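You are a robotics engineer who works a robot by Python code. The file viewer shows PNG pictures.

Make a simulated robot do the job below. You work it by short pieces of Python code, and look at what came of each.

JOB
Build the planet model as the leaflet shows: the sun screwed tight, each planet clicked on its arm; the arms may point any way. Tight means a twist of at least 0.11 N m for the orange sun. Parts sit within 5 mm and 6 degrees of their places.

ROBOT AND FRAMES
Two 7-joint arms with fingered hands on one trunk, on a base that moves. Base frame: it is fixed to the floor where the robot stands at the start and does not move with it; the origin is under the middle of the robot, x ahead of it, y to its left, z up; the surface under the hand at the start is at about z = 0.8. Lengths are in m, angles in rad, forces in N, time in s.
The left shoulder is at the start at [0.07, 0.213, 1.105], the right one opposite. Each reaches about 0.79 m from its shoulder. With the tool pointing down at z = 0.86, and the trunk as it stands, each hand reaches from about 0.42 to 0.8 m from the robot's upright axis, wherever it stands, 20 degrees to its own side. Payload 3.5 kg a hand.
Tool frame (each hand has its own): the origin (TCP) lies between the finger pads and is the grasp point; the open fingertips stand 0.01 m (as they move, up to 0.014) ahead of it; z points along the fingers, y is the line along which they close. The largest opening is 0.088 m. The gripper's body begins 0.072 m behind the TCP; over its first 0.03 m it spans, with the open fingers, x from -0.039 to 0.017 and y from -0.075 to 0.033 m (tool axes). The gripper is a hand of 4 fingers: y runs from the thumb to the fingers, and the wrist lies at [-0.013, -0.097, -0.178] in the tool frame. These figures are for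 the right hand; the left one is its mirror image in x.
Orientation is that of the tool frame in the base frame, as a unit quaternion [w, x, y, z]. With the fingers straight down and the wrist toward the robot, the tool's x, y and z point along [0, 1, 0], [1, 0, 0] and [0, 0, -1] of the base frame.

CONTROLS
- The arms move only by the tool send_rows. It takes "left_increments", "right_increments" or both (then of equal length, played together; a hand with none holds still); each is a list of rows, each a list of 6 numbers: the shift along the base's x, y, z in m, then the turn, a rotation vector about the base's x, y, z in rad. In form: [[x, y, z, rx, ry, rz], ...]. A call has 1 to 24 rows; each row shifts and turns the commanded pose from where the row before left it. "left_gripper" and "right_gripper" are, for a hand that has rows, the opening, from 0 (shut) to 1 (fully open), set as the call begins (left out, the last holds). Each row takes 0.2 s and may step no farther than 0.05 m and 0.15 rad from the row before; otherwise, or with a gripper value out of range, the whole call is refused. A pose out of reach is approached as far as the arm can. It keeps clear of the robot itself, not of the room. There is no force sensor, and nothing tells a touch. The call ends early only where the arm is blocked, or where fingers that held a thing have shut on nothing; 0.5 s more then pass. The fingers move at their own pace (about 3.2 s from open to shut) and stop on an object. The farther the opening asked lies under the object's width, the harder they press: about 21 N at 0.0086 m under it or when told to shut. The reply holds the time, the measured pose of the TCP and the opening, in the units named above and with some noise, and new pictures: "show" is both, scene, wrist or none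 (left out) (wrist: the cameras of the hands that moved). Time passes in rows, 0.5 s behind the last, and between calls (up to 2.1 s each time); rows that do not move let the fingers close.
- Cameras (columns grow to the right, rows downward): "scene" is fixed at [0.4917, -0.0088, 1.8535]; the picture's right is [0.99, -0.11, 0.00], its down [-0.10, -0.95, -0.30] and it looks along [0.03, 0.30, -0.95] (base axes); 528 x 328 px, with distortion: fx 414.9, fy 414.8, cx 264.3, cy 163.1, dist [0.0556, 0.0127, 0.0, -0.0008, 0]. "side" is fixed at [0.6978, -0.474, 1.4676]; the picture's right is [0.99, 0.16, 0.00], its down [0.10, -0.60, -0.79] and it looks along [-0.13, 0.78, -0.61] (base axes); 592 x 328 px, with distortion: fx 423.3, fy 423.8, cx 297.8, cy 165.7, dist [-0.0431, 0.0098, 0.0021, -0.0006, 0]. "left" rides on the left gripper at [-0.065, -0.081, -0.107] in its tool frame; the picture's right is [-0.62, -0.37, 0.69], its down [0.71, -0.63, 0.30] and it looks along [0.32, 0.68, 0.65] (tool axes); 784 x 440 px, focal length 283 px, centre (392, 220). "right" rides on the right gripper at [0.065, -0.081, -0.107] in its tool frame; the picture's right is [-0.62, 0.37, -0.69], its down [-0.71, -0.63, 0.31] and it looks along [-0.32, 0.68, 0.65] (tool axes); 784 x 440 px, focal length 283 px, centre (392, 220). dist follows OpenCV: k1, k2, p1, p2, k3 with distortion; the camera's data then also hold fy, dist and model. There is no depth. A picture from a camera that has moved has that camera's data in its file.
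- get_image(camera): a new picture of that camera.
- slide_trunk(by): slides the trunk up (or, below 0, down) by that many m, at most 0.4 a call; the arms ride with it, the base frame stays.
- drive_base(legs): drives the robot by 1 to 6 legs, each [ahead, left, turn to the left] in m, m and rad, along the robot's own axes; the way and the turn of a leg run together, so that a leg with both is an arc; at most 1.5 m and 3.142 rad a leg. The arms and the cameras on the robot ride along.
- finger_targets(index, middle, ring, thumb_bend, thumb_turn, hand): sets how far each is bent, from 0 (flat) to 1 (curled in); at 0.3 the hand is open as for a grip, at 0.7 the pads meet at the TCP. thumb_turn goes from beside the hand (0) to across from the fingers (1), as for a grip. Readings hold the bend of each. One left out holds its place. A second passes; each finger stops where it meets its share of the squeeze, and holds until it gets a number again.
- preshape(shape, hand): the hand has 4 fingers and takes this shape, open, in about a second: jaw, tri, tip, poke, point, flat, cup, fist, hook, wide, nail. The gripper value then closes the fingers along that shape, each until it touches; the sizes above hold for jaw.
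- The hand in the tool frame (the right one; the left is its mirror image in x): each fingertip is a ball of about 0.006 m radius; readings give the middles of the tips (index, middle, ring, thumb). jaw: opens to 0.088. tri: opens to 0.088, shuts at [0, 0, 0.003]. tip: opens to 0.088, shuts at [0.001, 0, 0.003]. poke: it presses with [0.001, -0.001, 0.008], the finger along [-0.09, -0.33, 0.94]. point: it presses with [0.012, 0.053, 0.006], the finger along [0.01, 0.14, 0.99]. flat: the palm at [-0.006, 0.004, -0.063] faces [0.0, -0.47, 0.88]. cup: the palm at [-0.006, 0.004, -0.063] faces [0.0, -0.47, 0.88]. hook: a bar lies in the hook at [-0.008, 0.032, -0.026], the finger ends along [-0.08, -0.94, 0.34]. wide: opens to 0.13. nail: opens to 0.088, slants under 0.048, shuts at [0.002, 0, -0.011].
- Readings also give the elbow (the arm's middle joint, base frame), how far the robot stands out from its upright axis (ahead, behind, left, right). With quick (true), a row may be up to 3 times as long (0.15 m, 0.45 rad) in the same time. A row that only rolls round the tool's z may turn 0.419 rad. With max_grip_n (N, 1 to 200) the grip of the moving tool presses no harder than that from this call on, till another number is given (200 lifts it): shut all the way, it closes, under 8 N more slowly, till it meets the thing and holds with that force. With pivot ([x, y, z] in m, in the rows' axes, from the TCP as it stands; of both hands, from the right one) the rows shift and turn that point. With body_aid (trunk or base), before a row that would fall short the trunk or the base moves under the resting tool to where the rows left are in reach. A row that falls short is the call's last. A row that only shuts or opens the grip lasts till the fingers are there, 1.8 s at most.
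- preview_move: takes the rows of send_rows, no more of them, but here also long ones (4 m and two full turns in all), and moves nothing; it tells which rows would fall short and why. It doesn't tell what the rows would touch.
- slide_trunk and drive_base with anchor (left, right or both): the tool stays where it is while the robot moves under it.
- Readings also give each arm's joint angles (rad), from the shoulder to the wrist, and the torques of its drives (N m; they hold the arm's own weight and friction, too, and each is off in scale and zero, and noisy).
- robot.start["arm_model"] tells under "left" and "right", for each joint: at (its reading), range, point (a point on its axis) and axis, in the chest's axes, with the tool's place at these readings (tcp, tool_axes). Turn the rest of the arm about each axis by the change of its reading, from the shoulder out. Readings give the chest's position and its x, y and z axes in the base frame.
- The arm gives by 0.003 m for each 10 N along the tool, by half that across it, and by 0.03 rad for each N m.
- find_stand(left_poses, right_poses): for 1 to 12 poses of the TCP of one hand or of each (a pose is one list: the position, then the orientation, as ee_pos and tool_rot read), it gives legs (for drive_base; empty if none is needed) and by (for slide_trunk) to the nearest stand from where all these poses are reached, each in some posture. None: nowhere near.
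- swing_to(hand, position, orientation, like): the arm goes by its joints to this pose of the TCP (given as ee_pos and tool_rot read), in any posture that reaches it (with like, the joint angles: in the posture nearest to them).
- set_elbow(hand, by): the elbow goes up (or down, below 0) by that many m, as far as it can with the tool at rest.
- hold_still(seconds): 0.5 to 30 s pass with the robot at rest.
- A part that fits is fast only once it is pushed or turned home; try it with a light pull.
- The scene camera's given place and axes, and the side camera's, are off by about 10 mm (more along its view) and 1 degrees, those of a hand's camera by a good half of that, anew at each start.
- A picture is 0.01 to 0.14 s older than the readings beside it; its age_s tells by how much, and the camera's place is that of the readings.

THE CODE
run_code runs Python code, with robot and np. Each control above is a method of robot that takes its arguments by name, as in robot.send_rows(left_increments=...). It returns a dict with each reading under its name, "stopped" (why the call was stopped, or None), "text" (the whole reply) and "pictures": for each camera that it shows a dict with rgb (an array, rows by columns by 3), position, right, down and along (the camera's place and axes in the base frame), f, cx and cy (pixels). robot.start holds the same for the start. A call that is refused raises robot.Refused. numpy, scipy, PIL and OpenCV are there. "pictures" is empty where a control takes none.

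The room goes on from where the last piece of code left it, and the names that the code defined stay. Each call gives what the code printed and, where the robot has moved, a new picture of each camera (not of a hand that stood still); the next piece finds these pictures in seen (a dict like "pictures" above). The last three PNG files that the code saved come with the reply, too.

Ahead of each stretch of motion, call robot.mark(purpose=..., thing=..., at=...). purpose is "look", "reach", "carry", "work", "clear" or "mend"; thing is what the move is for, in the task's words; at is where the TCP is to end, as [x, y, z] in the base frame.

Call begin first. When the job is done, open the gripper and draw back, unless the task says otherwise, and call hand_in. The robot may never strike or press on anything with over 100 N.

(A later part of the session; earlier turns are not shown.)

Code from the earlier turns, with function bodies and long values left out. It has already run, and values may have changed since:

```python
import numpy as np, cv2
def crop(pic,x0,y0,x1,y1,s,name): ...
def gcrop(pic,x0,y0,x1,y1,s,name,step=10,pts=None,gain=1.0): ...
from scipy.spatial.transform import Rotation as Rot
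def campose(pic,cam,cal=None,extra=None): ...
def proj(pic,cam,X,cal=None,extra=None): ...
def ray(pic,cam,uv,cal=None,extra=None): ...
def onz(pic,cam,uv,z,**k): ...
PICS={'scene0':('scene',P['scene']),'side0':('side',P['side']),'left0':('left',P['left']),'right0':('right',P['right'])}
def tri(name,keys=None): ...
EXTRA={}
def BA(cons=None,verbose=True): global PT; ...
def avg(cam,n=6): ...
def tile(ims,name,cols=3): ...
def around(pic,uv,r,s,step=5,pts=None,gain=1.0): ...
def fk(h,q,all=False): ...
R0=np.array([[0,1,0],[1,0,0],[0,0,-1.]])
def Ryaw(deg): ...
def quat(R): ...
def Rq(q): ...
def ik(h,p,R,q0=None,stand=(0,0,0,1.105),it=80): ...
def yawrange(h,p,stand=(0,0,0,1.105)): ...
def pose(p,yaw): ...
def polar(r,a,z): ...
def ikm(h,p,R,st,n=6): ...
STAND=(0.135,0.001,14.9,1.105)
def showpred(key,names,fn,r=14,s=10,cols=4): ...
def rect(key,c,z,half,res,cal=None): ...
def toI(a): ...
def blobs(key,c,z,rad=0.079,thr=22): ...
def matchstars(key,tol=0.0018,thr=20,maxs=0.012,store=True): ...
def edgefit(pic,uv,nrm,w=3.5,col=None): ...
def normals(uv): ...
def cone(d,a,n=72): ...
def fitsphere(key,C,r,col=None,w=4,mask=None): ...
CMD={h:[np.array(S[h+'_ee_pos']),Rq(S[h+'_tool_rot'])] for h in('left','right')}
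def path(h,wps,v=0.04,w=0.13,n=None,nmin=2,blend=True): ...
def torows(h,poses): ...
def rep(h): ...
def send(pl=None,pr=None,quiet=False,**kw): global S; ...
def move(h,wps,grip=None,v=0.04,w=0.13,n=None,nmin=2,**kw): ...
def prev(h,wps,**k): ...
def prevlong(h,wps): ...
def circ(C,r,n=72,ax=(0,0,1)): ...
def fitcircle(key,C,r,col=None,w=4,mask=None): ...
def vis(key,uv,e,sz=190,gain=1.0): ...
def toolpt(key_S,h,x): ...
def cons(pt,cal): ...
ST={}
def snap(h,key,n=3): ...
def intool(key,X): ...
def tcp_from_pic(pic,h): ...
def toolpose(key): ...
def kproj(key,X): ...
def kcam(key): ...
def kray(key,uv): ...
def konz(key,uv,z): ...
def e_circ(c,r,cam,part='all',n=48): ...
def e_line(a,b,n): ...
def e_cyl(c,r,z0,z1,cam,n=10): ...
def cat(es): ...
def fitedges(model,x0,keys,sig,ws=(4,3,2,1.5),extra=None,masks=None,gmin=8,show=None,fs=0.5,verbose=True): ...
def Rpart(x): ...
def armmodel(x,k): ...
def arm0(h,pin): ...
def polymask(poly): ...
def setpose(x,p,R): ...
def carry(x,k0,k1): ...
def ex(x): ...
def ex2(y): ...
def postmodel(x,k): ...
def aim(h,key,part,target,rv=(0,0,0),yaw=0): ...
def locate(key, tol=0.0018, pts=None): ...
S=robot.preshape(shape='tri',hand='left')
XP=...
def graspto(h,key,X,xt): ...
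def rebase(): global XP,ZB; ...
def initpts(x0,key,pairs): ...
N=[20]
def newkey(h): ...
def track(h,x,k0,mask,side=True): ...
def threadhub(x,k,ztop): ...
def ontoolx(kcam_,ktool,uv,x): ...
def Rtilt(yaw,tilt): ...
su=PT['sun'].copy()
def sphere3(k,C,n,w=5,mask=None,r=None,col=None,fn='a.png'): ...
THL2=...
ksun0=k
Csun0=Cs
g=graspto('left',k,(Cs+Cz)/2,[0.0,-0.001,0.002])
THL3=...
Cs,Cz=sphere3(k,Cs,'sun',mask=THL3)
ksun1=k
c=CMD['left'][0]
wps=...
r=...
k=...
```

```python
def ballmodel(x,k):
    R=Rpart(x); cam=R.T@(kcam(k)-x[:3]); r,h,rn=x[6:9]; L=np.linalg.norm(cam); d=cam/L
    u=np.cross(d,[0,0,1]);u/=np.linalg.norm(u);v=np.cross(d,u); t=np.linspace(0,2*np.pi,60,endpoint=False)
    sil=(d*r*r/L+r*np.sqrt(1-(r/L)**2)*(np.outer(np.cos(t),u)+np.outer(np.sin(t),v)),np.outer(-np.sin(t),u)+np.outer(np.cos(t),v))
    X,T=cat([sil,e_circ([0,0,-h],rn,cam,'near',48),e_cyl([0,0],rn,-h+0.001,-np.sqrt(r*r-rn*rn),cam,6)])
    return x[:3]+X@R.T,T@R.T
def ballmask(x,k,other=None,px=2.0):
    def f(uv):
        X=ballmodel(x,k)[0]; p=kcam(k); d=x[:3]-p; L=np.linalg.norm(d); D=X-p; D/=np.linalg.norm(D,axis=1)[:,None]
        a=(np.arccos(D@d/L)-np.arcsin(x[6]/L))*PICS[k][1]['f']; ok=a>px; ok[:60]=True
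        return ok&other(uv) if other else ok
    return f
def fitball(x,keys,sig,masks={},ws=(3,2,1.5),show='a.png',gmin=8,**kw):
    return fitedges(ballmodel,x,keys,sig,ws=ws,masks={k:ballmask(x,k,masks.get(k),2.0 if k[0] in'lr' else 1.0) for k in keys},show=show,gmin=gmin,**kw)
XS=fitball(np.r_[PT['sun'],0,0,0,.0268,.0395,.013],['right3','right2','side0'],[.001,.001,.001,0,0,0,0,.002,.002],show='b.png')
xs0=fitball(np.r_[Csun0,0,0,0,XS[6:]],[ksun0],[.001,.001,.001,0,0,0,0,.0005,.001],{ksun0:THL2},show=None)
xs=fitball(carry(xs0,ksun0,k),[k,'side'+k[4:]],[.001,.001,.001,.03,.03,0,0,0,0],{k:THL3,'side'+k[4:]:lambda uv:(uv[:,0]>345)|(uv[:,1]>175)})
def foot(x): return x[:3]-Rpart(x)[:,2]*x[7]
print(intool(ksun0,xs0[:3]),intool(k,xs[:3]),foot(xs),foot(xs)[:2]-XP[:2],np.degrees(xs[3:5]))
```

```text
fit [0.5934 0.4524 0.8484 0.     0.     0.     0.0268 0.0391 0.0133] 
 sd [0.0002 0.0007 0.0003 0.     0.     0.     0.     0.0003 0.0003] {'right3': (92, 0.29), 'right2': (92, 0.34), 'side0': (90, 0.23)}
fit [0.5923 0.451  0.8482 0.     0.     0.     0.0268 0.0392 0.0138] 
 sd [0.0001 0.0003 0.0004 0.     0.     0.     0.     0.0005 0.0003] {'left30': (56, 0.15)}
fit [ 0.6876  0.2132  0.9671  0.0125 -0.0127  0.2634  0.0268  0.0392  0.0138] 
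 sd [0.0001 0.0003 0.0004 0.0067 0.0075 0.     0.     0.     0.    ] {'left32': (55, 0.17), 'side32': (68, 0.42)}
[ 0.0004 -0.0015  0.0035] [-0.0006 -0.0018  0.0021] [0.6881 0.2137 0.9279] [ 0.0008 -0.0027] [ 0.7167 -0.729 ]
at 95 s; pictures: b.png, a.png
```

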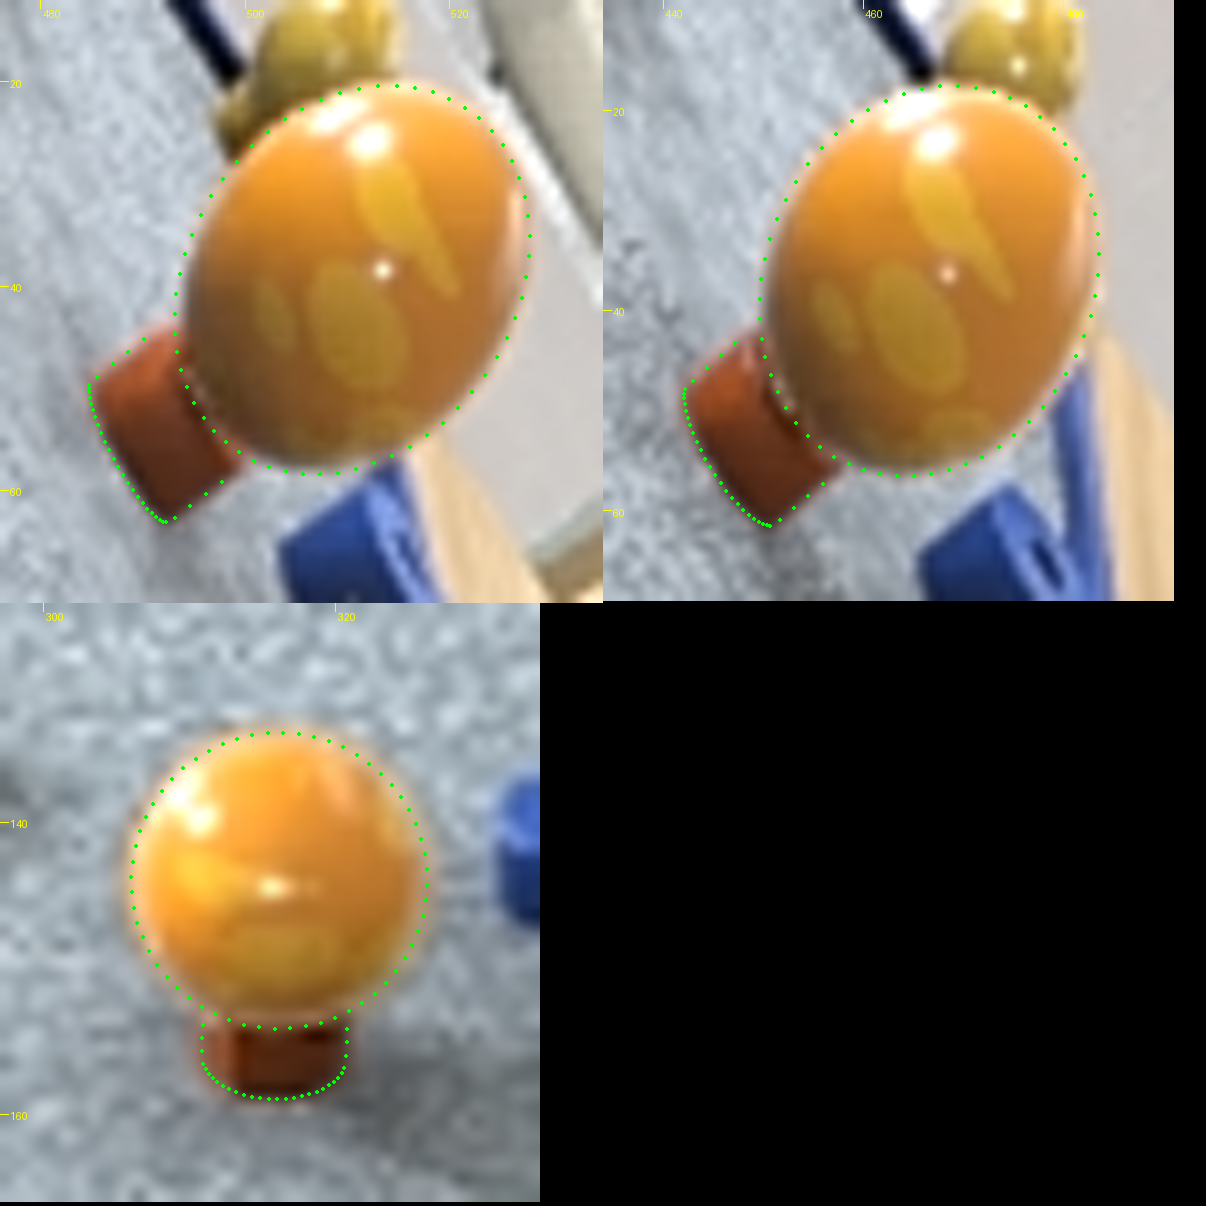

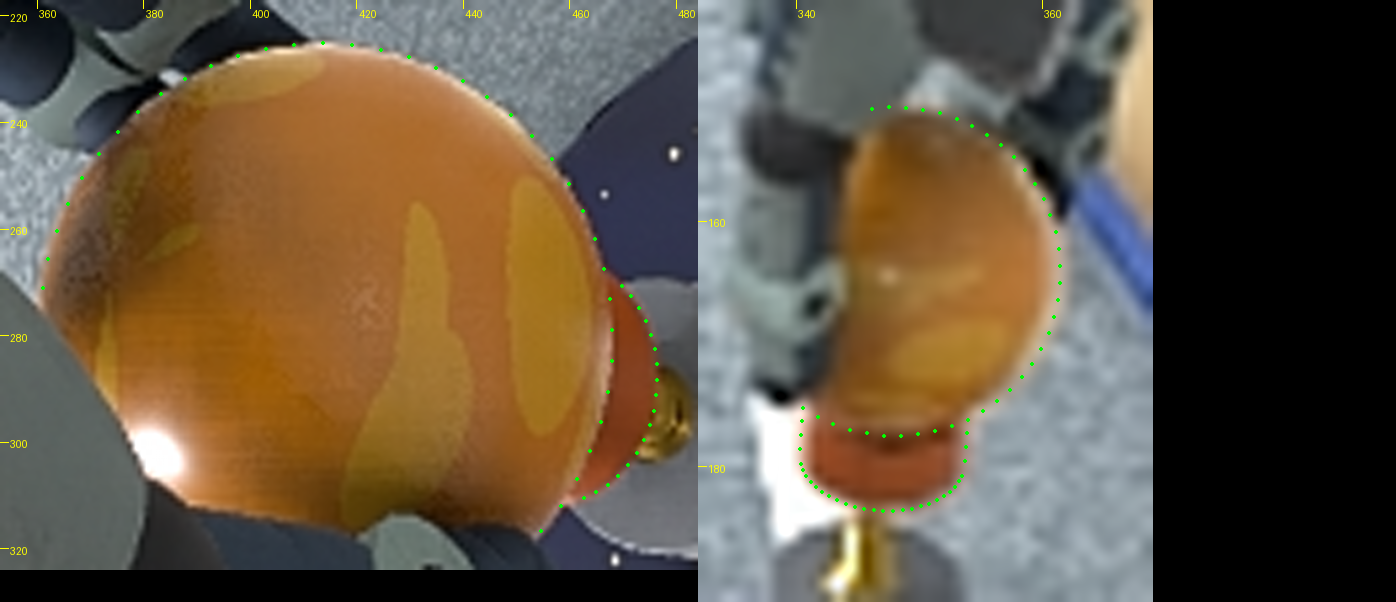

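```python
def trackball(h,x,k0,mask,sidemask=None,sig=(.0007,.0007,.0007,.02,.02),ws=(3,2,1.5),gmin=8):
    k=newkey(h); locate(k); ks=[k]; ms={k:mask}
    PICS['side%d'%N[0]]=('side',avg('side',3))
    if sidemask is not None: ks.append('side%d'%N[0]); ms[ks[1]]=sidemask
    x=fitball(carry(x,k0,k),ks,list(sig)+[0,0,0,0],ms,ws=ws,verbose=False,gmin=gmin)
    print('>>',k,'centre',x[:3],'tilt deg',np.degrees(x[3:5]).round(1),'foot',foot(x),'in tool',intool(k,x[:3]),'tcp',toolpose(k)[0],'tcp-cmd',toolpose(k)[0]-CMD[h][0]); return x,k
pa,Ra=aim('left',k,foot(xs),[XP[0],XP[1],0.9128],-0.6*np.r_[xs[3:5],0])
move('left',[(pa+[0,0,0.006],Ra,0.006),(pa,Ra,0.003)])
xs,k=trackball('left',xs,k,THL3); print(foot(xs)[:2]-XP[:2])
```

```text
left t 96.5 pos [0.6866 0.2187 0.9559] err mm [-0.2 -0.7  1. ] rot err mrad [-0.1  2.7  3.5] open 0.0459 stopped None
   bend [0.5, 0.5, 1.0, 0.48, 0.99] tips [[-0.008, 0.0271, 0.0029], [0.0069, 0.0287, 0.0027], [0.0207, -0.0034, -0.0545], [-0.0007, -0.0313, 0.0024]] 
   q [2.225, -0.251, 0.653, 1.23, 1.155, -0.417, 0.52] tau [14.08, 4.23, 1.22, -3.4, 0.54, 0.49, 0.05] elbow [0.4011, 0.1962, 1.2567] chest z 1.1052
NOTE ["left joints allow a turn about the tool's z of: [2.967, -0.175]"]
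left33 stars 26 shift [-0.0009  0.0004]
  extra [ 0.0007 -0.0005  0.0008 -0.0009 -0.0002 -0.0017] rms px 0.1370686003326644
>> left33 centre [0.688  0.2167 0.9535] tilt deg [ 0.2 -0.1] foot [0.6881 0.2168 0.9143] in tool [-0.0006 -0.0018  0.0021] tcp [0.6884 0.2186 0.9555] tcp-cmd [ 0.0016 -0.0008  0.0007]
[0.0008 0.0004]
at 97 s; pictures: scene, left, side, a.png
```

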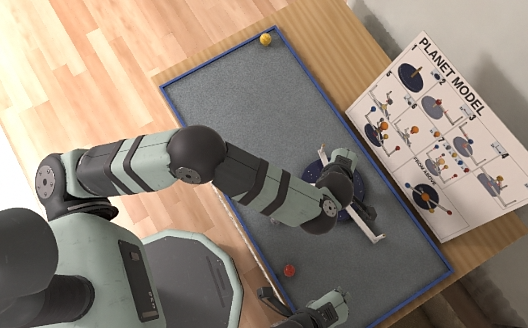

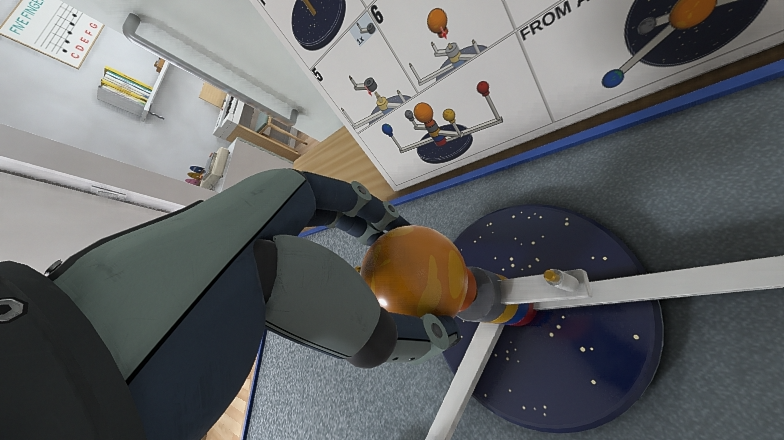

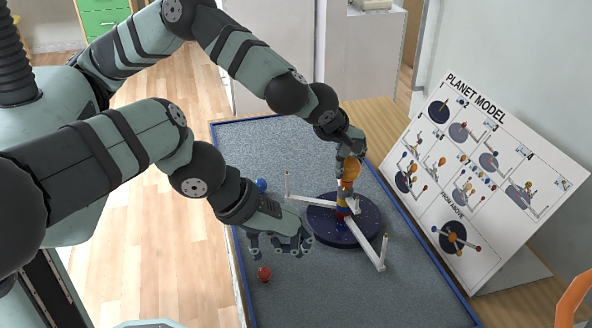

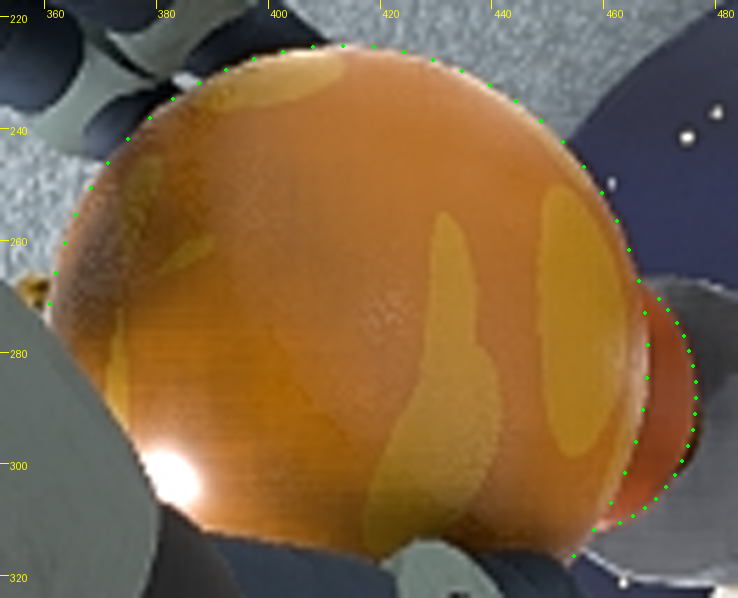

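```python
def wrench(h,ka,kb):
    q=np.array(ST[kb][h+'_joint angles']); T,RR,pts,axs=fk(h,q,True); Rb=Rot.from_euler('z',STAND[2],degrees=True).as_matrix()
    J=np.r_[Rb@np.cross(axs,T-pts).T,Rb@axs.T]
    dt=np.array(ST[kb][h+'_joint torques'])-np.array(ST[ka][h+'_joint torques'])
    s=np.array([.6,.6,.3,.35,.12,.1,.04]); A=-J.T/s[:,None]; pr=np.diag(1/np.array([20,20,20,.15,.15,.5]))
    w=np.linalg.lstsq(np.r_[A,pr],np.r_[dt/s,np.zeros(6)],rcond=None)[0]
    print('   wrench on hand',w[:3].round(1),w[3:].round(2),'dtau',dt.round(2)); return w
kfree=k
pa,Ra=aim('left',k,foot(xs),[XP[0],XP[1],0.9075])
move('left',[(pa+[0,0,0.0045],Ra,0.002),(pa,Ra,0.002)])
xs,k=trackball('left',xs,k,THL3); print(foot(xs)[:2]-XP[:2]); wrench('left',kfree,k)
```

```text
left t 97.6 pos [0.6883 0.217  0.9479] err mm [ 2.3 -2.  -0.1] rot err mrad [-0.1  2.7  3.5] open 0.0459 stopped None
   bend [0.5, 0.5, 1.0, 0.48, 0.99] tips [[-0.008, 0.0271, 0.0029], [0.0069, 0.0287, 0.0027], [0.0207, -0.0034, -0.0545], [-0.0007, -0.0313, 0.0024]] 
   q [2.213, -0.251, 0.653, 1.236, 1.15, -0.405, 0.531] tau [14.03, 3.18, 1.39, -3.89, 0.51, 0.48, 0.1] elbow [0.4022, 0.1977, 1.2549] chest z 1.1051
NOTE ["left joints allow a turn about the tool's z of: [2.967, -0.175]"]
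left34 stars 25 shift [-0.0017  0.0011]
  extra [ 0.0017 -0.0011  0.0005 -0.0011  0.0002 -0.0019] rms px 0.13941496108039383
>> left34 centre [0.6878 0.2161 0.9471] tilt deg [-0. -0.] foot [0.6879 0.2161 0.9079] in tool [-0.0006 -0.0019  0.002 ] tcp [0.6883 0.218  0.9491] tcp-cmd [ 0.0022 -0.0009  0.0011]
[ 0.0005 -0.0003]
   wrench on hand [-0.2  0.8 -0.6] [-0.05 -0.02 -0.08] dtau [-0.05 -1.05  0.17 -0.49 -0.03 -0.01  0.05]
at 98 s; pictures: scene, left, side, a.png
```

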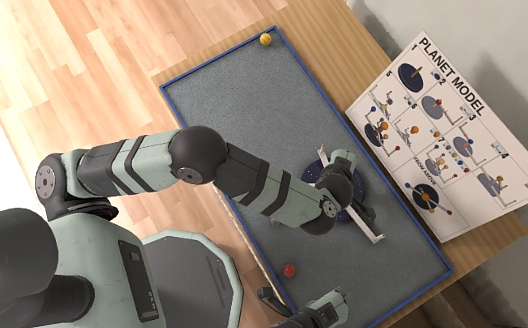

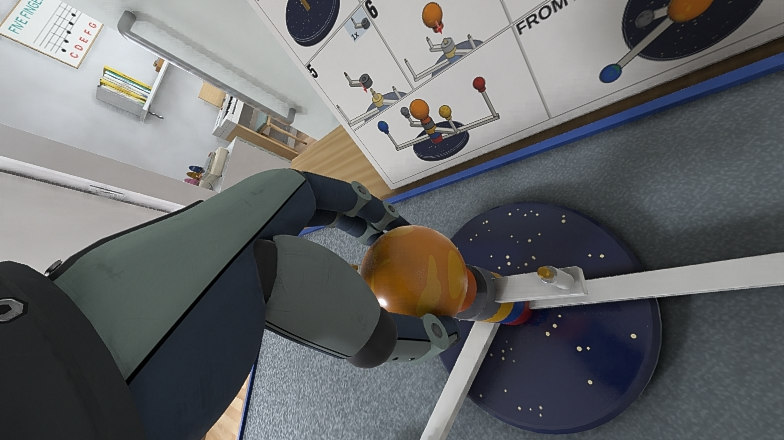

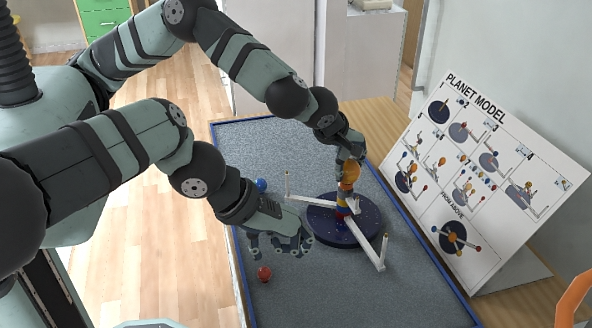

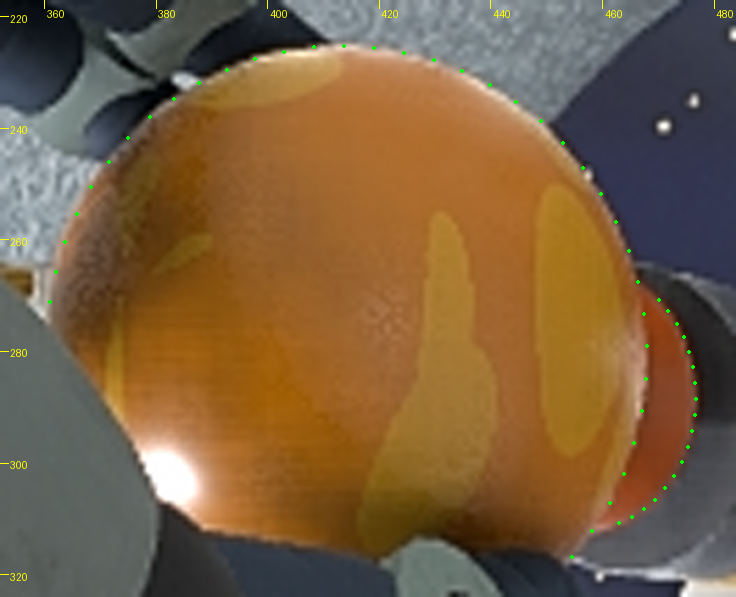

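```python
move('left',[(CMD['left'][0]+[-0.0004,0.0002,-0.003],None,0.0015)])
xs,k=trackball('left',xs,k,THL3); print(foot(xs)[:2]-XP[:2]); wrench('left',kfree,k)
```

```text
left t 98.5 pos [0.6867 0.2184 0.9463] err mm [ 1.1 -0.8  1.3] rot err mrad [-0.1  2.7  3.5] open 0.0445 stopped None
   bend [0.5, 0.5, 1.0, 0.5, 0.99] tips [[-0.008, 0.0271, 0.0029], [0.0069, 0.0287, 0.0027], [0.0207, -0.0034, -0.0545], [-0.0014, -0.0306, 0.0016]] 
   q [2.21, -0.25, 0.654, 1.241, 1.148, -0.398, 0.538] tau [14.37, 3.37, 1.21, -3.73, 0.74, 0.49, 0.08] elbow [0.4037, 0.1991, 1.2546] chest z 1.1052
NOTE ["left joints allow a turn about the tool's z of: [2.967, -0.175]"]
left35 stars 25 shift [-0.0007 -0.0008]
  extra [ 0.0008  0.0006  0.0007 -0.0005  0.0009 -0.0024] rms px 0.14393893847735503
>> left35 centre [0.6873 0.2158 0.9444] tilt deg [-0.2  0.2] foot [0.6872 0.2157 0.9052] in tool [-0.0005 -0.0018  0.0019] tcp [0.6877 0.2176 0.9463] tcp-cmd [ 0.0021 -0.0016  0.0012]
[-0.0002 -0.0007]
   wrench on hand [ 0.6  0.4 -1.2] [-0.07  0.   -0.07] dtau [ 0.29 -0.86 -0.01 -0.33  0.2   0.    0.03]
at 99 s; pictures: scene, side, a.png
```

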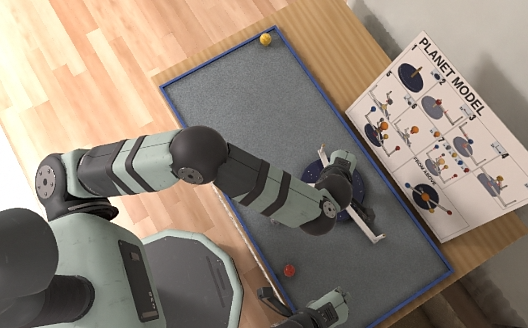

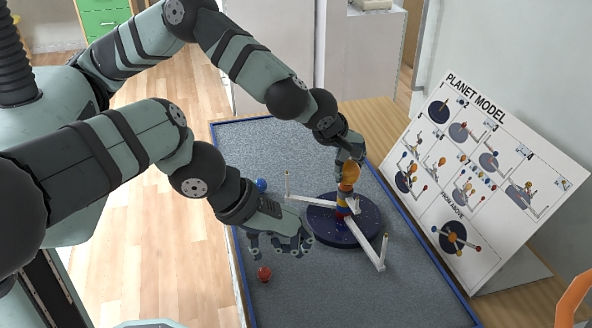

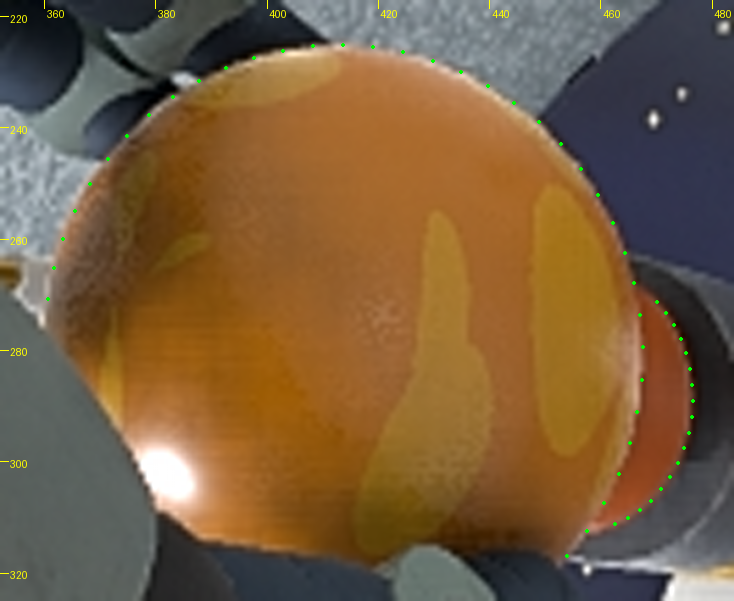

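```python
move('left',[(CMD['left'][0]+[0,0.0004,-0.002],None,0.001)])
xs,k=trackball('left',xs,k,THL3); print(foot(xs)[:2]-XP[:2]); wrench('left',kfree,k)
```

```text
left t 99.4 pos [0.6867 0.2188 0.9453] err mm [ 1.1 -0.8  2.3] rot err mrad [3.8 1.7 1.6] open 0.0448 stopped None
   bend [0.51, 0.51, 1.0, 0.5, 0.99] tips [[-0.008, 0.0271, 0.0029], [0.0071, 0.0278, 0.0032], [0.0207, -0.0034, -0.0545], [-0.0014, -0.0306, 0.0016]] 
   q [2.208, -0.248, 0.653, 1.246, 1.147, -0.391, 0.541] tau [12.3, 4.49, 0.35, -2.8, 0.89, 0.14, -0.04] elbow [0.4036, 0.1947, 1.2539] chest z 1.1042
NOTE ["left joints allow a turn about the tool's z of: [2.967, -0.175]"]
left36 stars 25 shift [-0.0005 -0.001 ]
  extra [ 0.0006  0.0007  0.0009  0.0001  0.0008 -0.0019] rms px 0.15446036212469924
>> left36 centre [0.6874 0.2161 0.9441] tilt deg [-0.4  0.2] foot [0.6872 0.2159 0.9049] in tool [-0.0008 -0.0019  0.0016] tcp [0.6877 0.2182 0.9457] tcp-cmd [ 0.002  -0.0014  0.0026]
[-0.0001 -0.0005]
   wrench on hand [ 1.  -2.   2.8] [ 0.03 -0.05  0.  ] dtau [-1.78  0.26 -0.87  0.6   0.35 -0.35 -0.09]
at 99 s; pictures: scene, side, a.png
```

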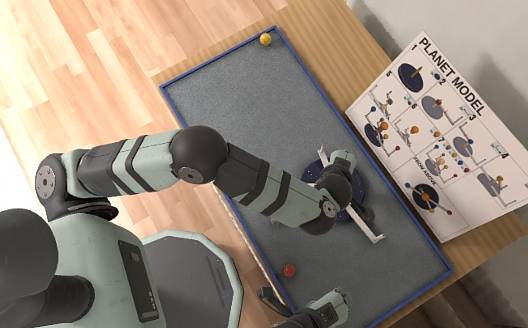

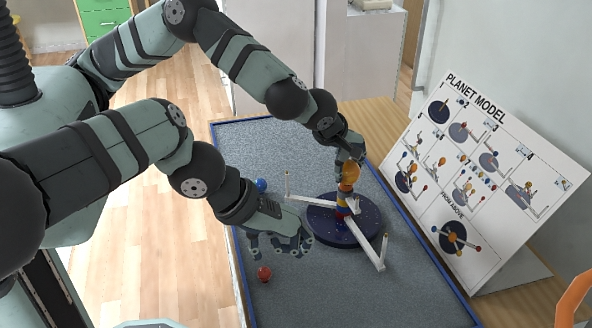

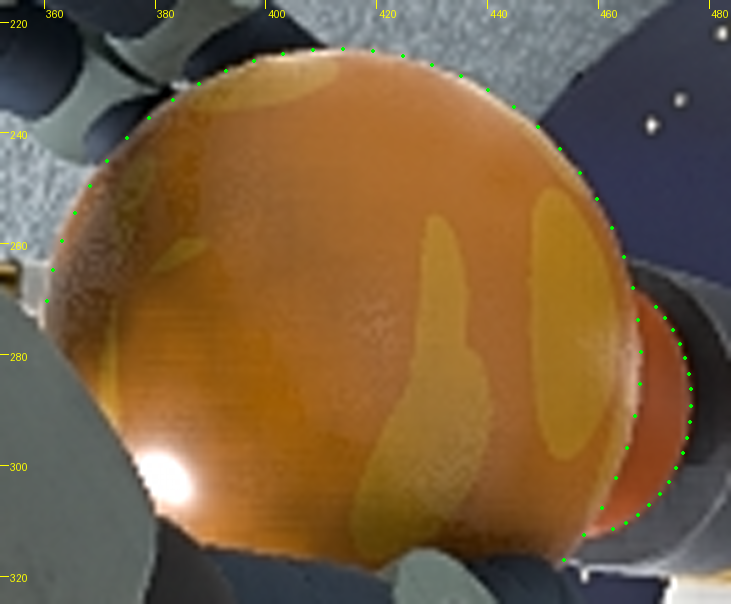

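```python
Rsun=Rot.from_euler('z',-60,degrees=True).as_matrix()@CMD['left'][1]; YAW=[60.0]
def sunpose(yaw,z,off=(-0.0006,-0.0018)):
    R=Rot.from_euler('z',yaw,degrees=True).as_matrix()@Rsun
    err=np.array([np.interp(yaw,[-90,0,60],[0.0042,0.0019,0.002]),-0.0014])
    return np.r_[XP[:2]-(R@[off[0],off[1],0])[:2]-err,z],R
def turn(y1,dz=0.0,w=0.145,**kw):
    y0=YAW[0]; z0=CMD['left'][0][2]; n=max(2,int(np.ceil(abs(np.radians(y1-y0))/w+1))); wt=np.ones(n); wt[0]=wt[-1]=0.5; s=np.cumsum(wt)/wt.sum()
    send([sunpose(y0+(y1-y0)*f,z0+dz*f) for f in s],None,**kw); YAW[0]=y1
print(sunpose(60,0)[0],CMD['left'][0])
robot.mark(purpose="work",thing="orange sun",at=[float(XP[0]),float(XP[1]),0.942])
turn(-85,-0.0007)
xs,k=trackball('left',xs,k,THL3); print(foot(xs)[:2]-XP[:2])
```

```text
[0.6857 0.2197 0.    ] [0.6856 0.2196 0.943 ]
left t 103.6 pos [0.6865 0.2156 0.9445] err mm [ 2.5 -0.5  2.2] rot err mrad [ 1.7 -3.5 -5.2] open 0.0444 stopped None
   bend [0.5, 0.5, 1.0, 0.49, 1.0] tips [[-0.0077, 0.0279, 0.0027], [0.0087, 0.0282, 0.0031], [0.0207, -0.0034, -0.0545], [-0.0003, -0.0313, 0.0014]] 
   q [2.023, 0.176, 0.485, 0.995, -0.293, -1.129, -1.401] tau [13.95, -0.37, 2.37, -2.56, -0.25, -0.54, 0.01] elbow [0.4026, 0.3294, 1.2071] chest z 1.1054
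NOTE ["left joints allow a turn about the tool's z of: [0.524, -2.618]"]
left37 stars 29 shift [-0.0015 -0.0004]
  extra [ 0.0011  0.0003  0.0002  0.0011 -0.002  -0.0014] rms px 0.13658697180630672
>> left37 centre [0.6867 0.2168 0.9444] tilt deg [0.4 0.1] foot [0.6867 0.2171 0.9052] in tool [ 0.     -0.0014  0.0004] tcp [0.6868 0.2154 0.9448] tcp-cmd [ 0.0028 -0.0007  0.0024]
[-0.0007  0.0007]
at 104 s; pictures: scene, left, side, a.png
```

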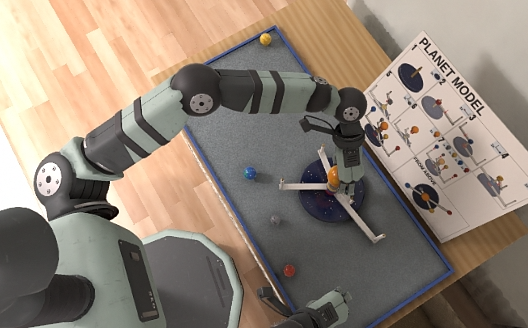

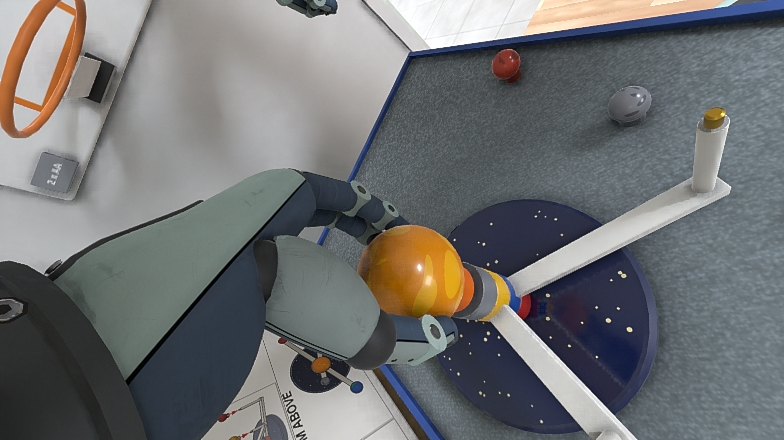

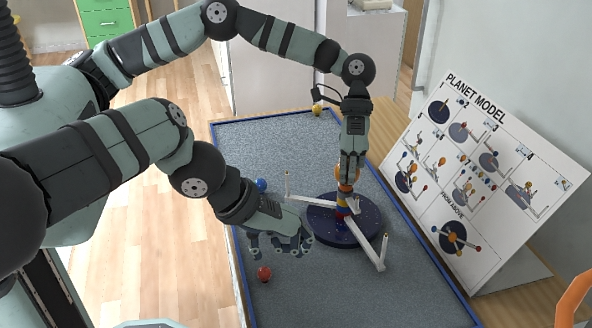

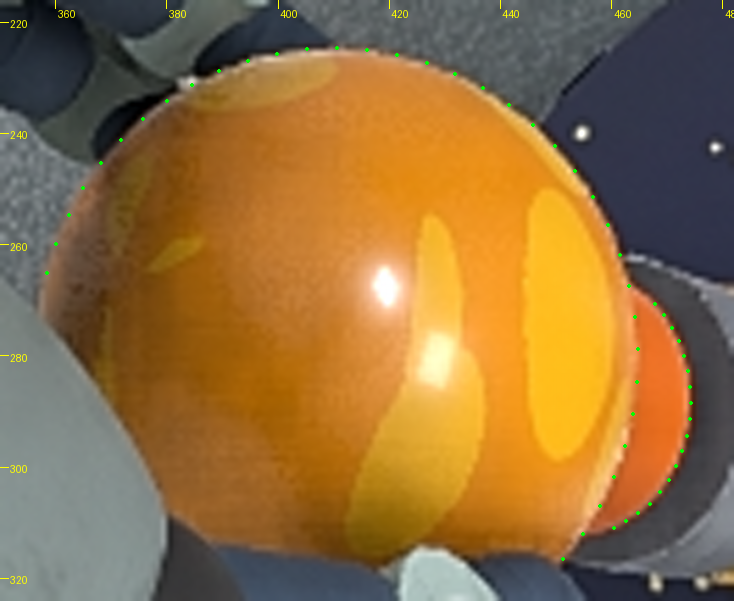

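```python
def sunz(k,x):
    p=kcam(k); d=x[:3]-p; t=((XP[:2]-p[:2])@d[:2])/(d[:2]@d[:2]); X=p+t*d; print('   on-axis centre z %.4f lateral'%X[2],X[:2]-XP[:2]); return X[2]
sunz(k,xs)
move('left',[(CMD['left'][0]+[0,0,0.0015],None)],grip=0.78,n=3)
xs,k=trackball('left',xs,k,THL2,sig=(.002,.002,.002,.05,.05),ws=(6,3,2,1.5)); sunz(k,xs)
```

```text
on-axis centre z 0.9435 lateral [-0.0001 -0.0001]
left t 105.9 pos [0.6847 0.2143 0.9453] err mm [ 0.7 -1.8  1.5] rot err mrad [-0.4 -1.6 -3.2] open 0.0686 stopped None
   bend [0.39, 0.38, 0.95, 0.39, 0.99] tips [[-0.0084, 0.04, 0.0028], [0.0075, 0.0404, 0.0043], [0.0214, -0.0059, -0.0468], [-0.0009, -0.0412, 0.002]] 
   q [2.026, 0.175, 0.487, 1.0, -0.29, -1.126, -1.395] tau [16.56, -0.38, 3.29, -3.51, -0.51, 0.07, 0.07] elbow [0.4049, 0.3287, 1.2114] chest z 1.1054
NOTE ["left joints allow a turn about the tool's z of: [0.524, -2.618]"]
left38 stars 30 shift [-0.002  -0.0009]
  extra [ 0.0018  0.0005  0.0002  0.0019 -0.0009 -0.0004] rms px 0.14013774204260074
>> left38 centre [0.6866 0.2172 0.9447] tilt deg [0.1 0.2] foot [0.6865 0.2172 0.9055] in tool [ 0.0005 -0.0033  0.001 ] tcp [0.6864 0.2138 0.9457] tcp-cmd [ 0.0024 -0.0022  0.0019]
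   on-axis centre z 0.9435 lateral [0.     0.0001]
at 106 s; pictures: scene, left, side, a.png
```

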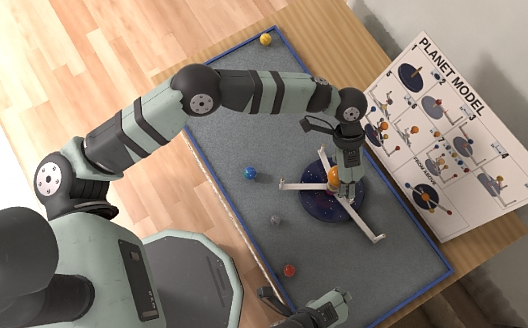

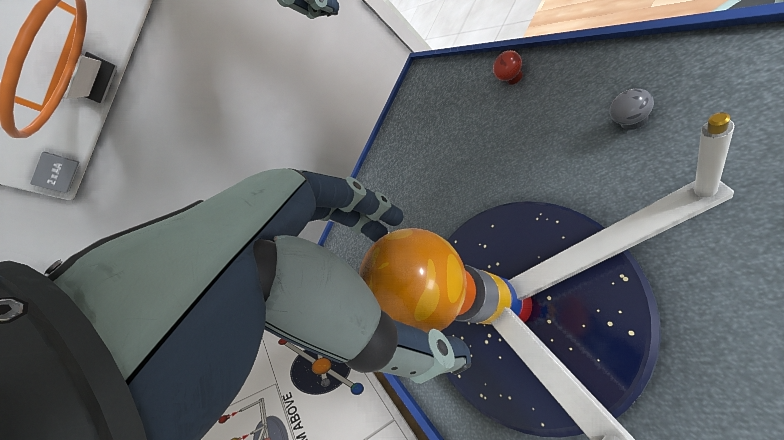

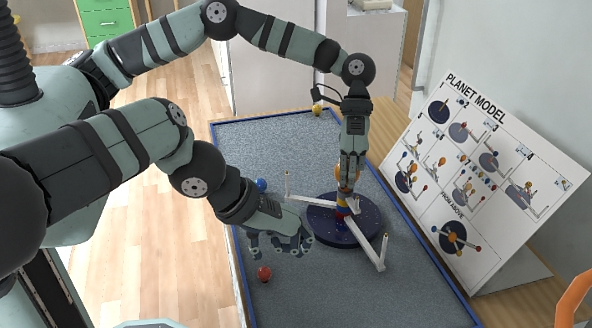

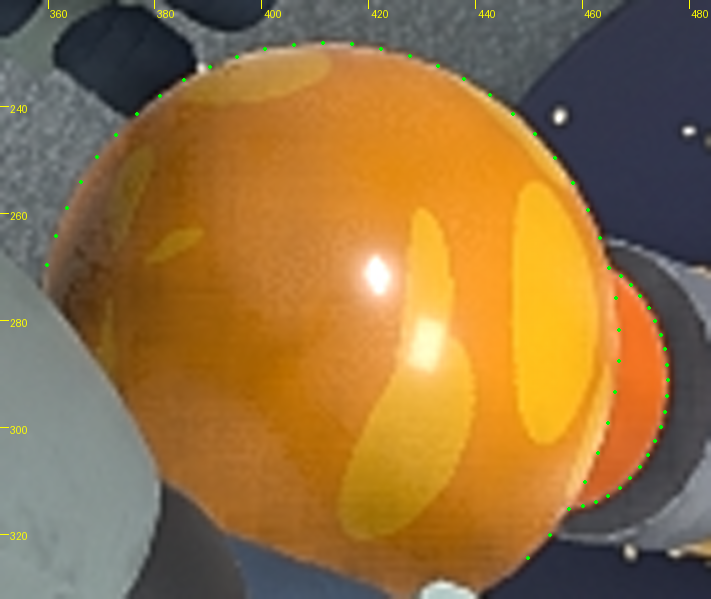

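```python
Rsun=R0.copy()
def sunpose(yaw,z,off=(-0.0003,-0.0015)):
    R=Rot.from_euler('z',yaw,degrees=True).as_matrix()@Rsun
    err=np.array([np.interp(yaw,[-90,0,60],[0.0026,0.0019,0.002]),np.interp(yaw,[-90,0,60],[-0.002,-0.0014,-0.0013])])
    return np.r_[XP[:2]-(R@[off[0],off[1],0])[:2]-err,z],R
def turnposes(y1,dz,w):
    y0=YAW[0]; z0=CMD['left'][0][2]; tot=abs(np.radians(y1-y0)); e=min(0.12,w/2)
    n=max(1,int(np.ceil((tot-2*e)/w))); s=np.cumsum([e]+[(tot-2*e)/n]*n+[e])/tot if tot>2.5*e else np.array([.5,1])
    return [sunpose(y0+(y1-y0)*f,z0+dz*f) for f in s]
def turn(y1,dz=0.0,w=0.145,**kw):
    try: send(turnposes(y1,dz,w),None,**kw)
    except robot.Refused as e:
        print('refused',e); send(turnposes(y1,dz,0.145),None,**kw)
    YAW[0]=y1
turn(60,0.0,w=0.3)
k0=k; k=newkey('left'); locate(k)
xs=fitball(np.r_[XP[:2],0.9436,0,0,0,xs[6:]],[k],[.001,.001,.001,.02,.02,0,0,0,0],{k:THL2},verbose=False); z=sunz(k,xs); t=intool(k,np.r_[XP[:2],z]); print(xs[:5],t)
```

```text
left t 108.4 pos [0.6867 0.2186 0.9447] err mm [ 0.9 -0.5  0.9] rot err mrad [ 4.9  2.8 -0.3] open 0.0686 stopped None
   bend [0.39, 0.38, 0.95, 0.39, 0.99] tips [[-0.0084, 0.04, 0.0028], [0.0075, 0.0404, 0.0043], [0.0214, -0.0059, -0.0468], [-0.0009, -0.0412, 0.002]] 
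   q [2.211, -0.257, 0.648, 1.258, 1.14, -0.386, 0.555] tau [13.3, 3.17, 1.33, -3.39, 0.55, 0.44, -0.01] elbow [0.4055, 0.1978, 1.2501] chest z 1.1058
NOTE ["left joints allow a turn about the tool's z of: [2.967, -0.175]"]
left39 stars 28 shift [-0.0017 -0.0015]
  extra [ 0.0017  0.0014  0.0003 -0.0001  0.0005 -0.0016] rms px 0.1308460917190414
   on-axis centre z 0.9433 lateral [-0.0002 -0.    ]
[ 0.6873  0.2156  0.9442 -0.0002  0.0002] [-0.0002 -0.0006  0.0019]
at 108 s; pictures: scene, left, side, a.png
```

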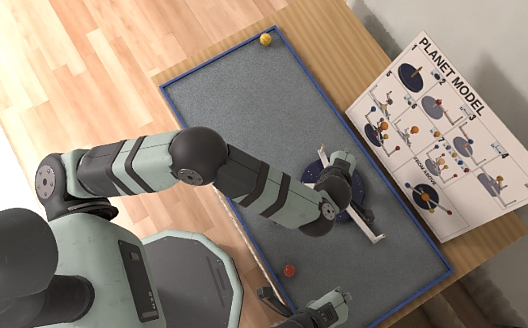

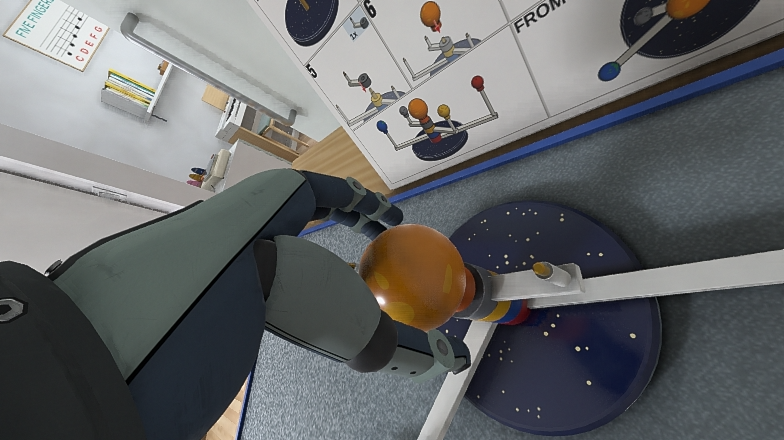

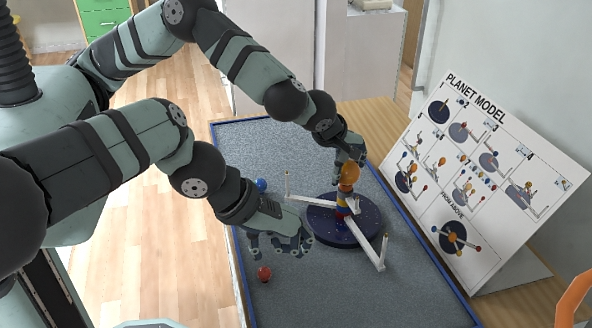

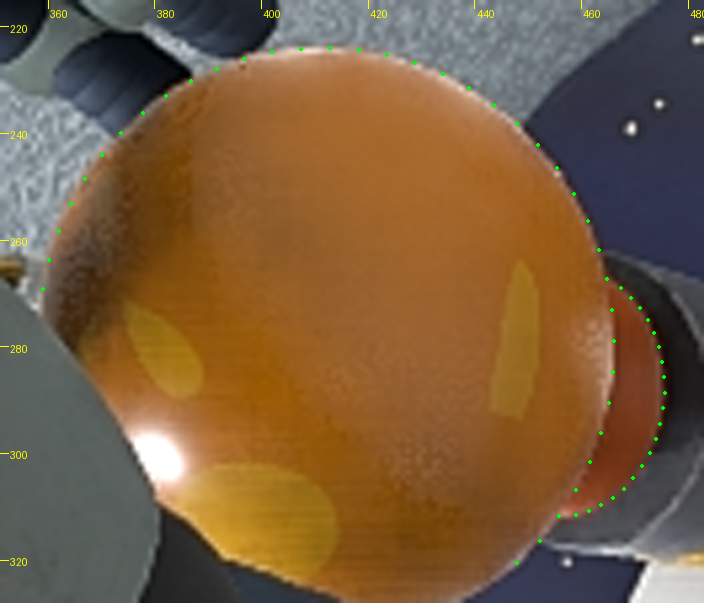

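```python
def suncheck(mask=THL3):
    global xs,k
    k=newkey('left'); locate(k)
    for c_ in('scene','side'): PICS[c_+k[4:]]=(c_,avg(c_,2))
    p,R=toolpose(k)
    xs=fitball(np.r_[XP[:2],p[2]-0.002,0,0,0,xs[6:]],[k],[.001,.001,.002,.02,.02,0,0,0,0],{k:mask},verbose=False,ws=(5,3,2,1.5),show=None); z=sunz(k,xs); t=intool(k,np.r_[XP[:2],z]); print('  ',k,'in tool',t); return z,t
def close(h,f,d=(0,0,0)): move(h,[(CMD[h][0]+np.array(d),None)],grip=0.0,n=1 if not np.any(d) else 5,max_grip_n=f)
def strip(ks,fn='b.png',box=(340,200,500,360),s=2.5): tile([gcrop(PICS[kk][1],*box,s,None,20,None,1.3) for kk in ks],fn,3)
close('left',9); suncheck(); ka=k
turn(-95,-0.0008,w=0.2); suncheck(); strip([ka,k])
```

```text
left t 111.0 pos [0.6865 0.2174 0.9451] err mm [ 0.7 -1.7  1.3] rot err mrad [ 4.9  2.8 -4.7] open 0.0441 stopped None
   bend [0.5, 0.5, 1.0, 0.5, 1.0] tips [[-0.0066, 0.0267, 0.0031], [0.0076, 0.0279, 0.0027], [0.0209, -0.0046, -0.054], [-0.0008, -0.0302, 0.0016]] 
   q [2.211, -0.258, 0.646, 1.257, 1.138, -0.386, 0.552] tau [15.05, 3.51, 0.97, -4.98, 0.61, 0.85, 0.09] elbow [0.4056, 0.1964, 1.2586] chest z 1.1057
NOTE ["left joints allow a turn about the tool's z of: [2.967, -0.175]"]
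left40 stars 26 shift [-0.0006 -0.0025]
  extra [ 0.0008  0.0021  0.0006  0.0004  0.0012 -0.0011] rms px 0.19929617218648593
   on-axis centre z 0.9435 lateral [-0.0001 -0.    ]
   left40 in tool [-0.0002 -0.0008  0.0009]
left t 114.4 pos [0.6874 0.2157 0.9435] err mm [ 2.5 -1.2  0.5] rot err mrad [ 0.1  2.  -6.8] open 0.0443 stopped None
   bend [0.5, 0.5, 1.0, 0.49, 1.0] tips [[-0.0073, 0.0279, 0.003], [0.0076, 0.0279, 0.0027], [0.0211, -0.0035, -0.0558], [-0.0002, -0.0298, 0.0026]] 
   q [1.918, 0.138, 0.539, 0.798, -0.328, -1.333, -1.487] tau [18.13, -0.23, 4.01, -4.68, -0.61, 0.65, -0.03] elbow [0.4181, 0.3183, 1.1839] chest z 1.1056
NOTE ["left joints allow a turn about the tool's z of: [0.175, -2.793]"]
left41 stars 31 shift [ 0.0002 -0.0003]
  extra [-0.0004  0.0001  0.0009  0.0019 -0.0005 -0.0011] rms px 0.23198046455097132
   on-axis centre z 0.9429 lateral [-0.0001 -0.    ]
   left41 in tool [-0.0004 -0.0007  0.0008]
at 114 s; pictures: scene, left, side, b.png
```

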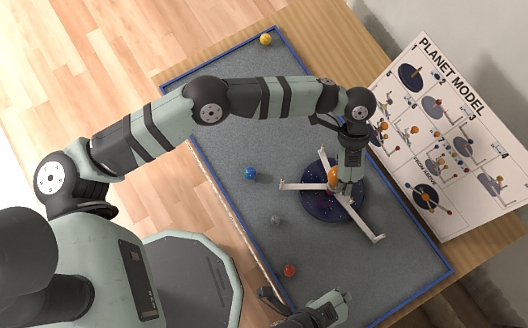

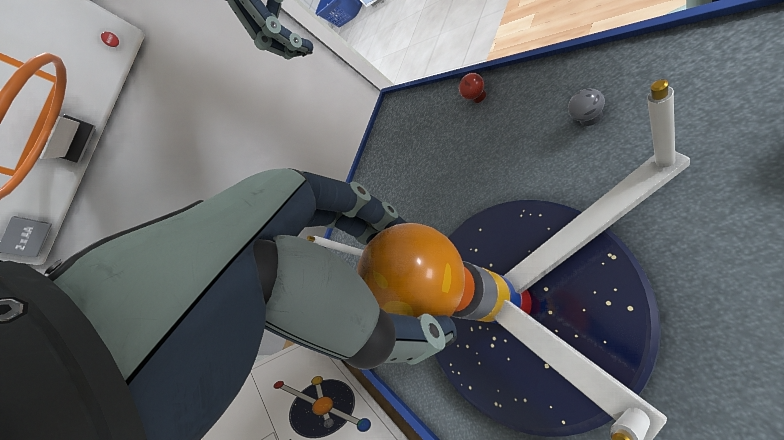

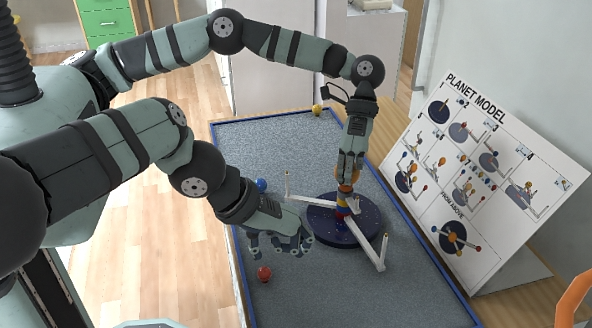

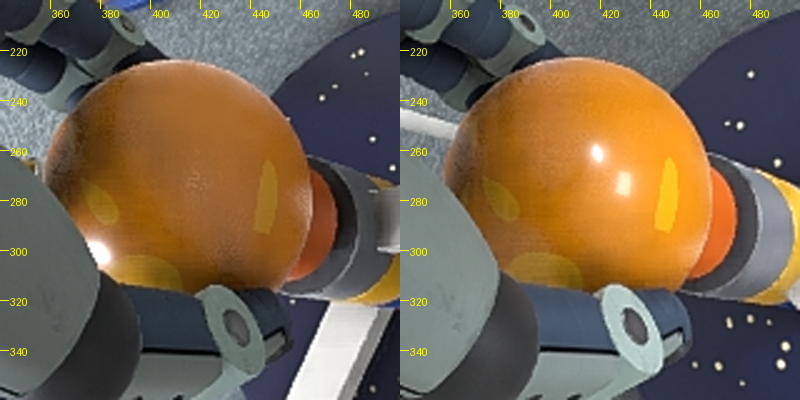

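```python
def slip(ka,kb):
    # shift of the sun's pattern in the hand camera between two pictures, px
    def f(kk):
        im=PICS[kk][1]['rgb'][235:312,372:458].astype(np.float32); g=(im[...,1]-im[...,2])/(im[...,0]-im[...,2]+8); return (cv2.GaussianBlur(g,(0,0),1.2)-cv2.GaussianBlur(g,(0,0),4)).astype(np.float32)
    a,b=f(ka),f(kb); r=cv2.matchTemplate(b,a[12:-12,6:-6],cv2.TM_CCOEFF_NORMED); _,m,_,l=cv2.minMaxLoc(r); return l[0]-6,l[1]-12,round(m,2)
ZS=[0.9429]
def stroke(y0=60,y1=-95,f=8):
    move('left',[(CMD['left'][0],None)],grip=0.76,n=1,quiet=True)
    turn(y0,ZS[-1]+0.0008-CMD['left'][0][2],w=0.33,quiet=True)
    move('left',[(CMD['left'][0],None)],grip=0.0,n=1,max_grip_n=f,quiet=True)
    za,ta=suncheck(); ka=k
    if not(0.041<S['left_opening']<0.05) or np.abs(ta-[0,-0.001,0.0015]).max()>0.003: print('check grip',S['left_opening']); return False
    turn(y1,-0.00125*(y0-y1)/360-0.0004,w=0.22,quiet=True); z,t=suncheck(); ZS.append(z); sl=slip(ka,k)
    print('STROKE t',S['t'],'dz mm %.2f'%((z-za)*1000),'slip',sl,'tau',S['left_joint torques'],'stopped',S['stopped']); KS.extend([ka,k])
    return S['stopped'] is None and k in EXTRA and abs(sl[1])<3 and ZS[-2]-z>0.00025
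KS=[]
for i in range(3):
    if not stroke(): break
strip(KS)
```

```text
NOTE ["left joints allow a turn about the tool's z of: [0.175, -2.793]"]
NOTE ["left joints allow a turn about the tool's z of: [2.967, -0.175]"]
NOTE ["left joints allow a turn about the tool's z of: [2.967, -0.175]"]
left42 stars 25 shift [-0.0003 -0.0007]
  extra [ 0.0004  0.0007 -0.     -0.0001  0.0013 -0.003 ] rms px 0.1866679768670103
   on-axis centre z 0.9429 lateral [-0.0001 -0.    ]
   left42 in tool [-0.0005 -0.0013  0.0017]
NOTE ["left joints allow a turn about the tool's z of: [0.349, -2.793]"]
left43 stars 30 shift [-0.0009 -0.0007]
  extra [ 0.0005  0.0004  0.001   0.0026 -0.0014 -0.0017] rms px 0.1665616972031462
   on-axis centre z 0.9426 lateral [-0. -0.]
   left43 in tool [-0.0007 -0.0012  0.0013]
code57:5: RuntimeWarning: divide by zero encountered in divide
  im=PICS[kk][1]['rgb'][235:312,372:458].astype(np.float32); g=(im[...,1]-im[...,2])/(im[...,0]-im[...,2]+8); return (cv2.GaussianBlur(g,(0,0),1.2)-cv2.GaussianBlur(g,(0,0),4)).astype(np.float32)
code57:5: RuntimeWarning: invalid value encountered in subtract
  im=PICS[kk][1]['rgb'][235:312,372:458].astype(np.float32); g=(im[...,1]-im[...,2])/(im[...,0]-im[...,2]+8); return (cv2.GaussianBlur(g,(0,0),1.2)-cv2.GaussianBlur(g,(0,0),4)).astype(np.float32)
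STROKE t 123.5 dz mm -0.34 slip (-6, -12, 0.0) tau [17.23, 0.59, 2.96, -4.02, -0.27, -0.11, 0.07] stopped None
at 123 s; pictures: scene, side, b.png
```

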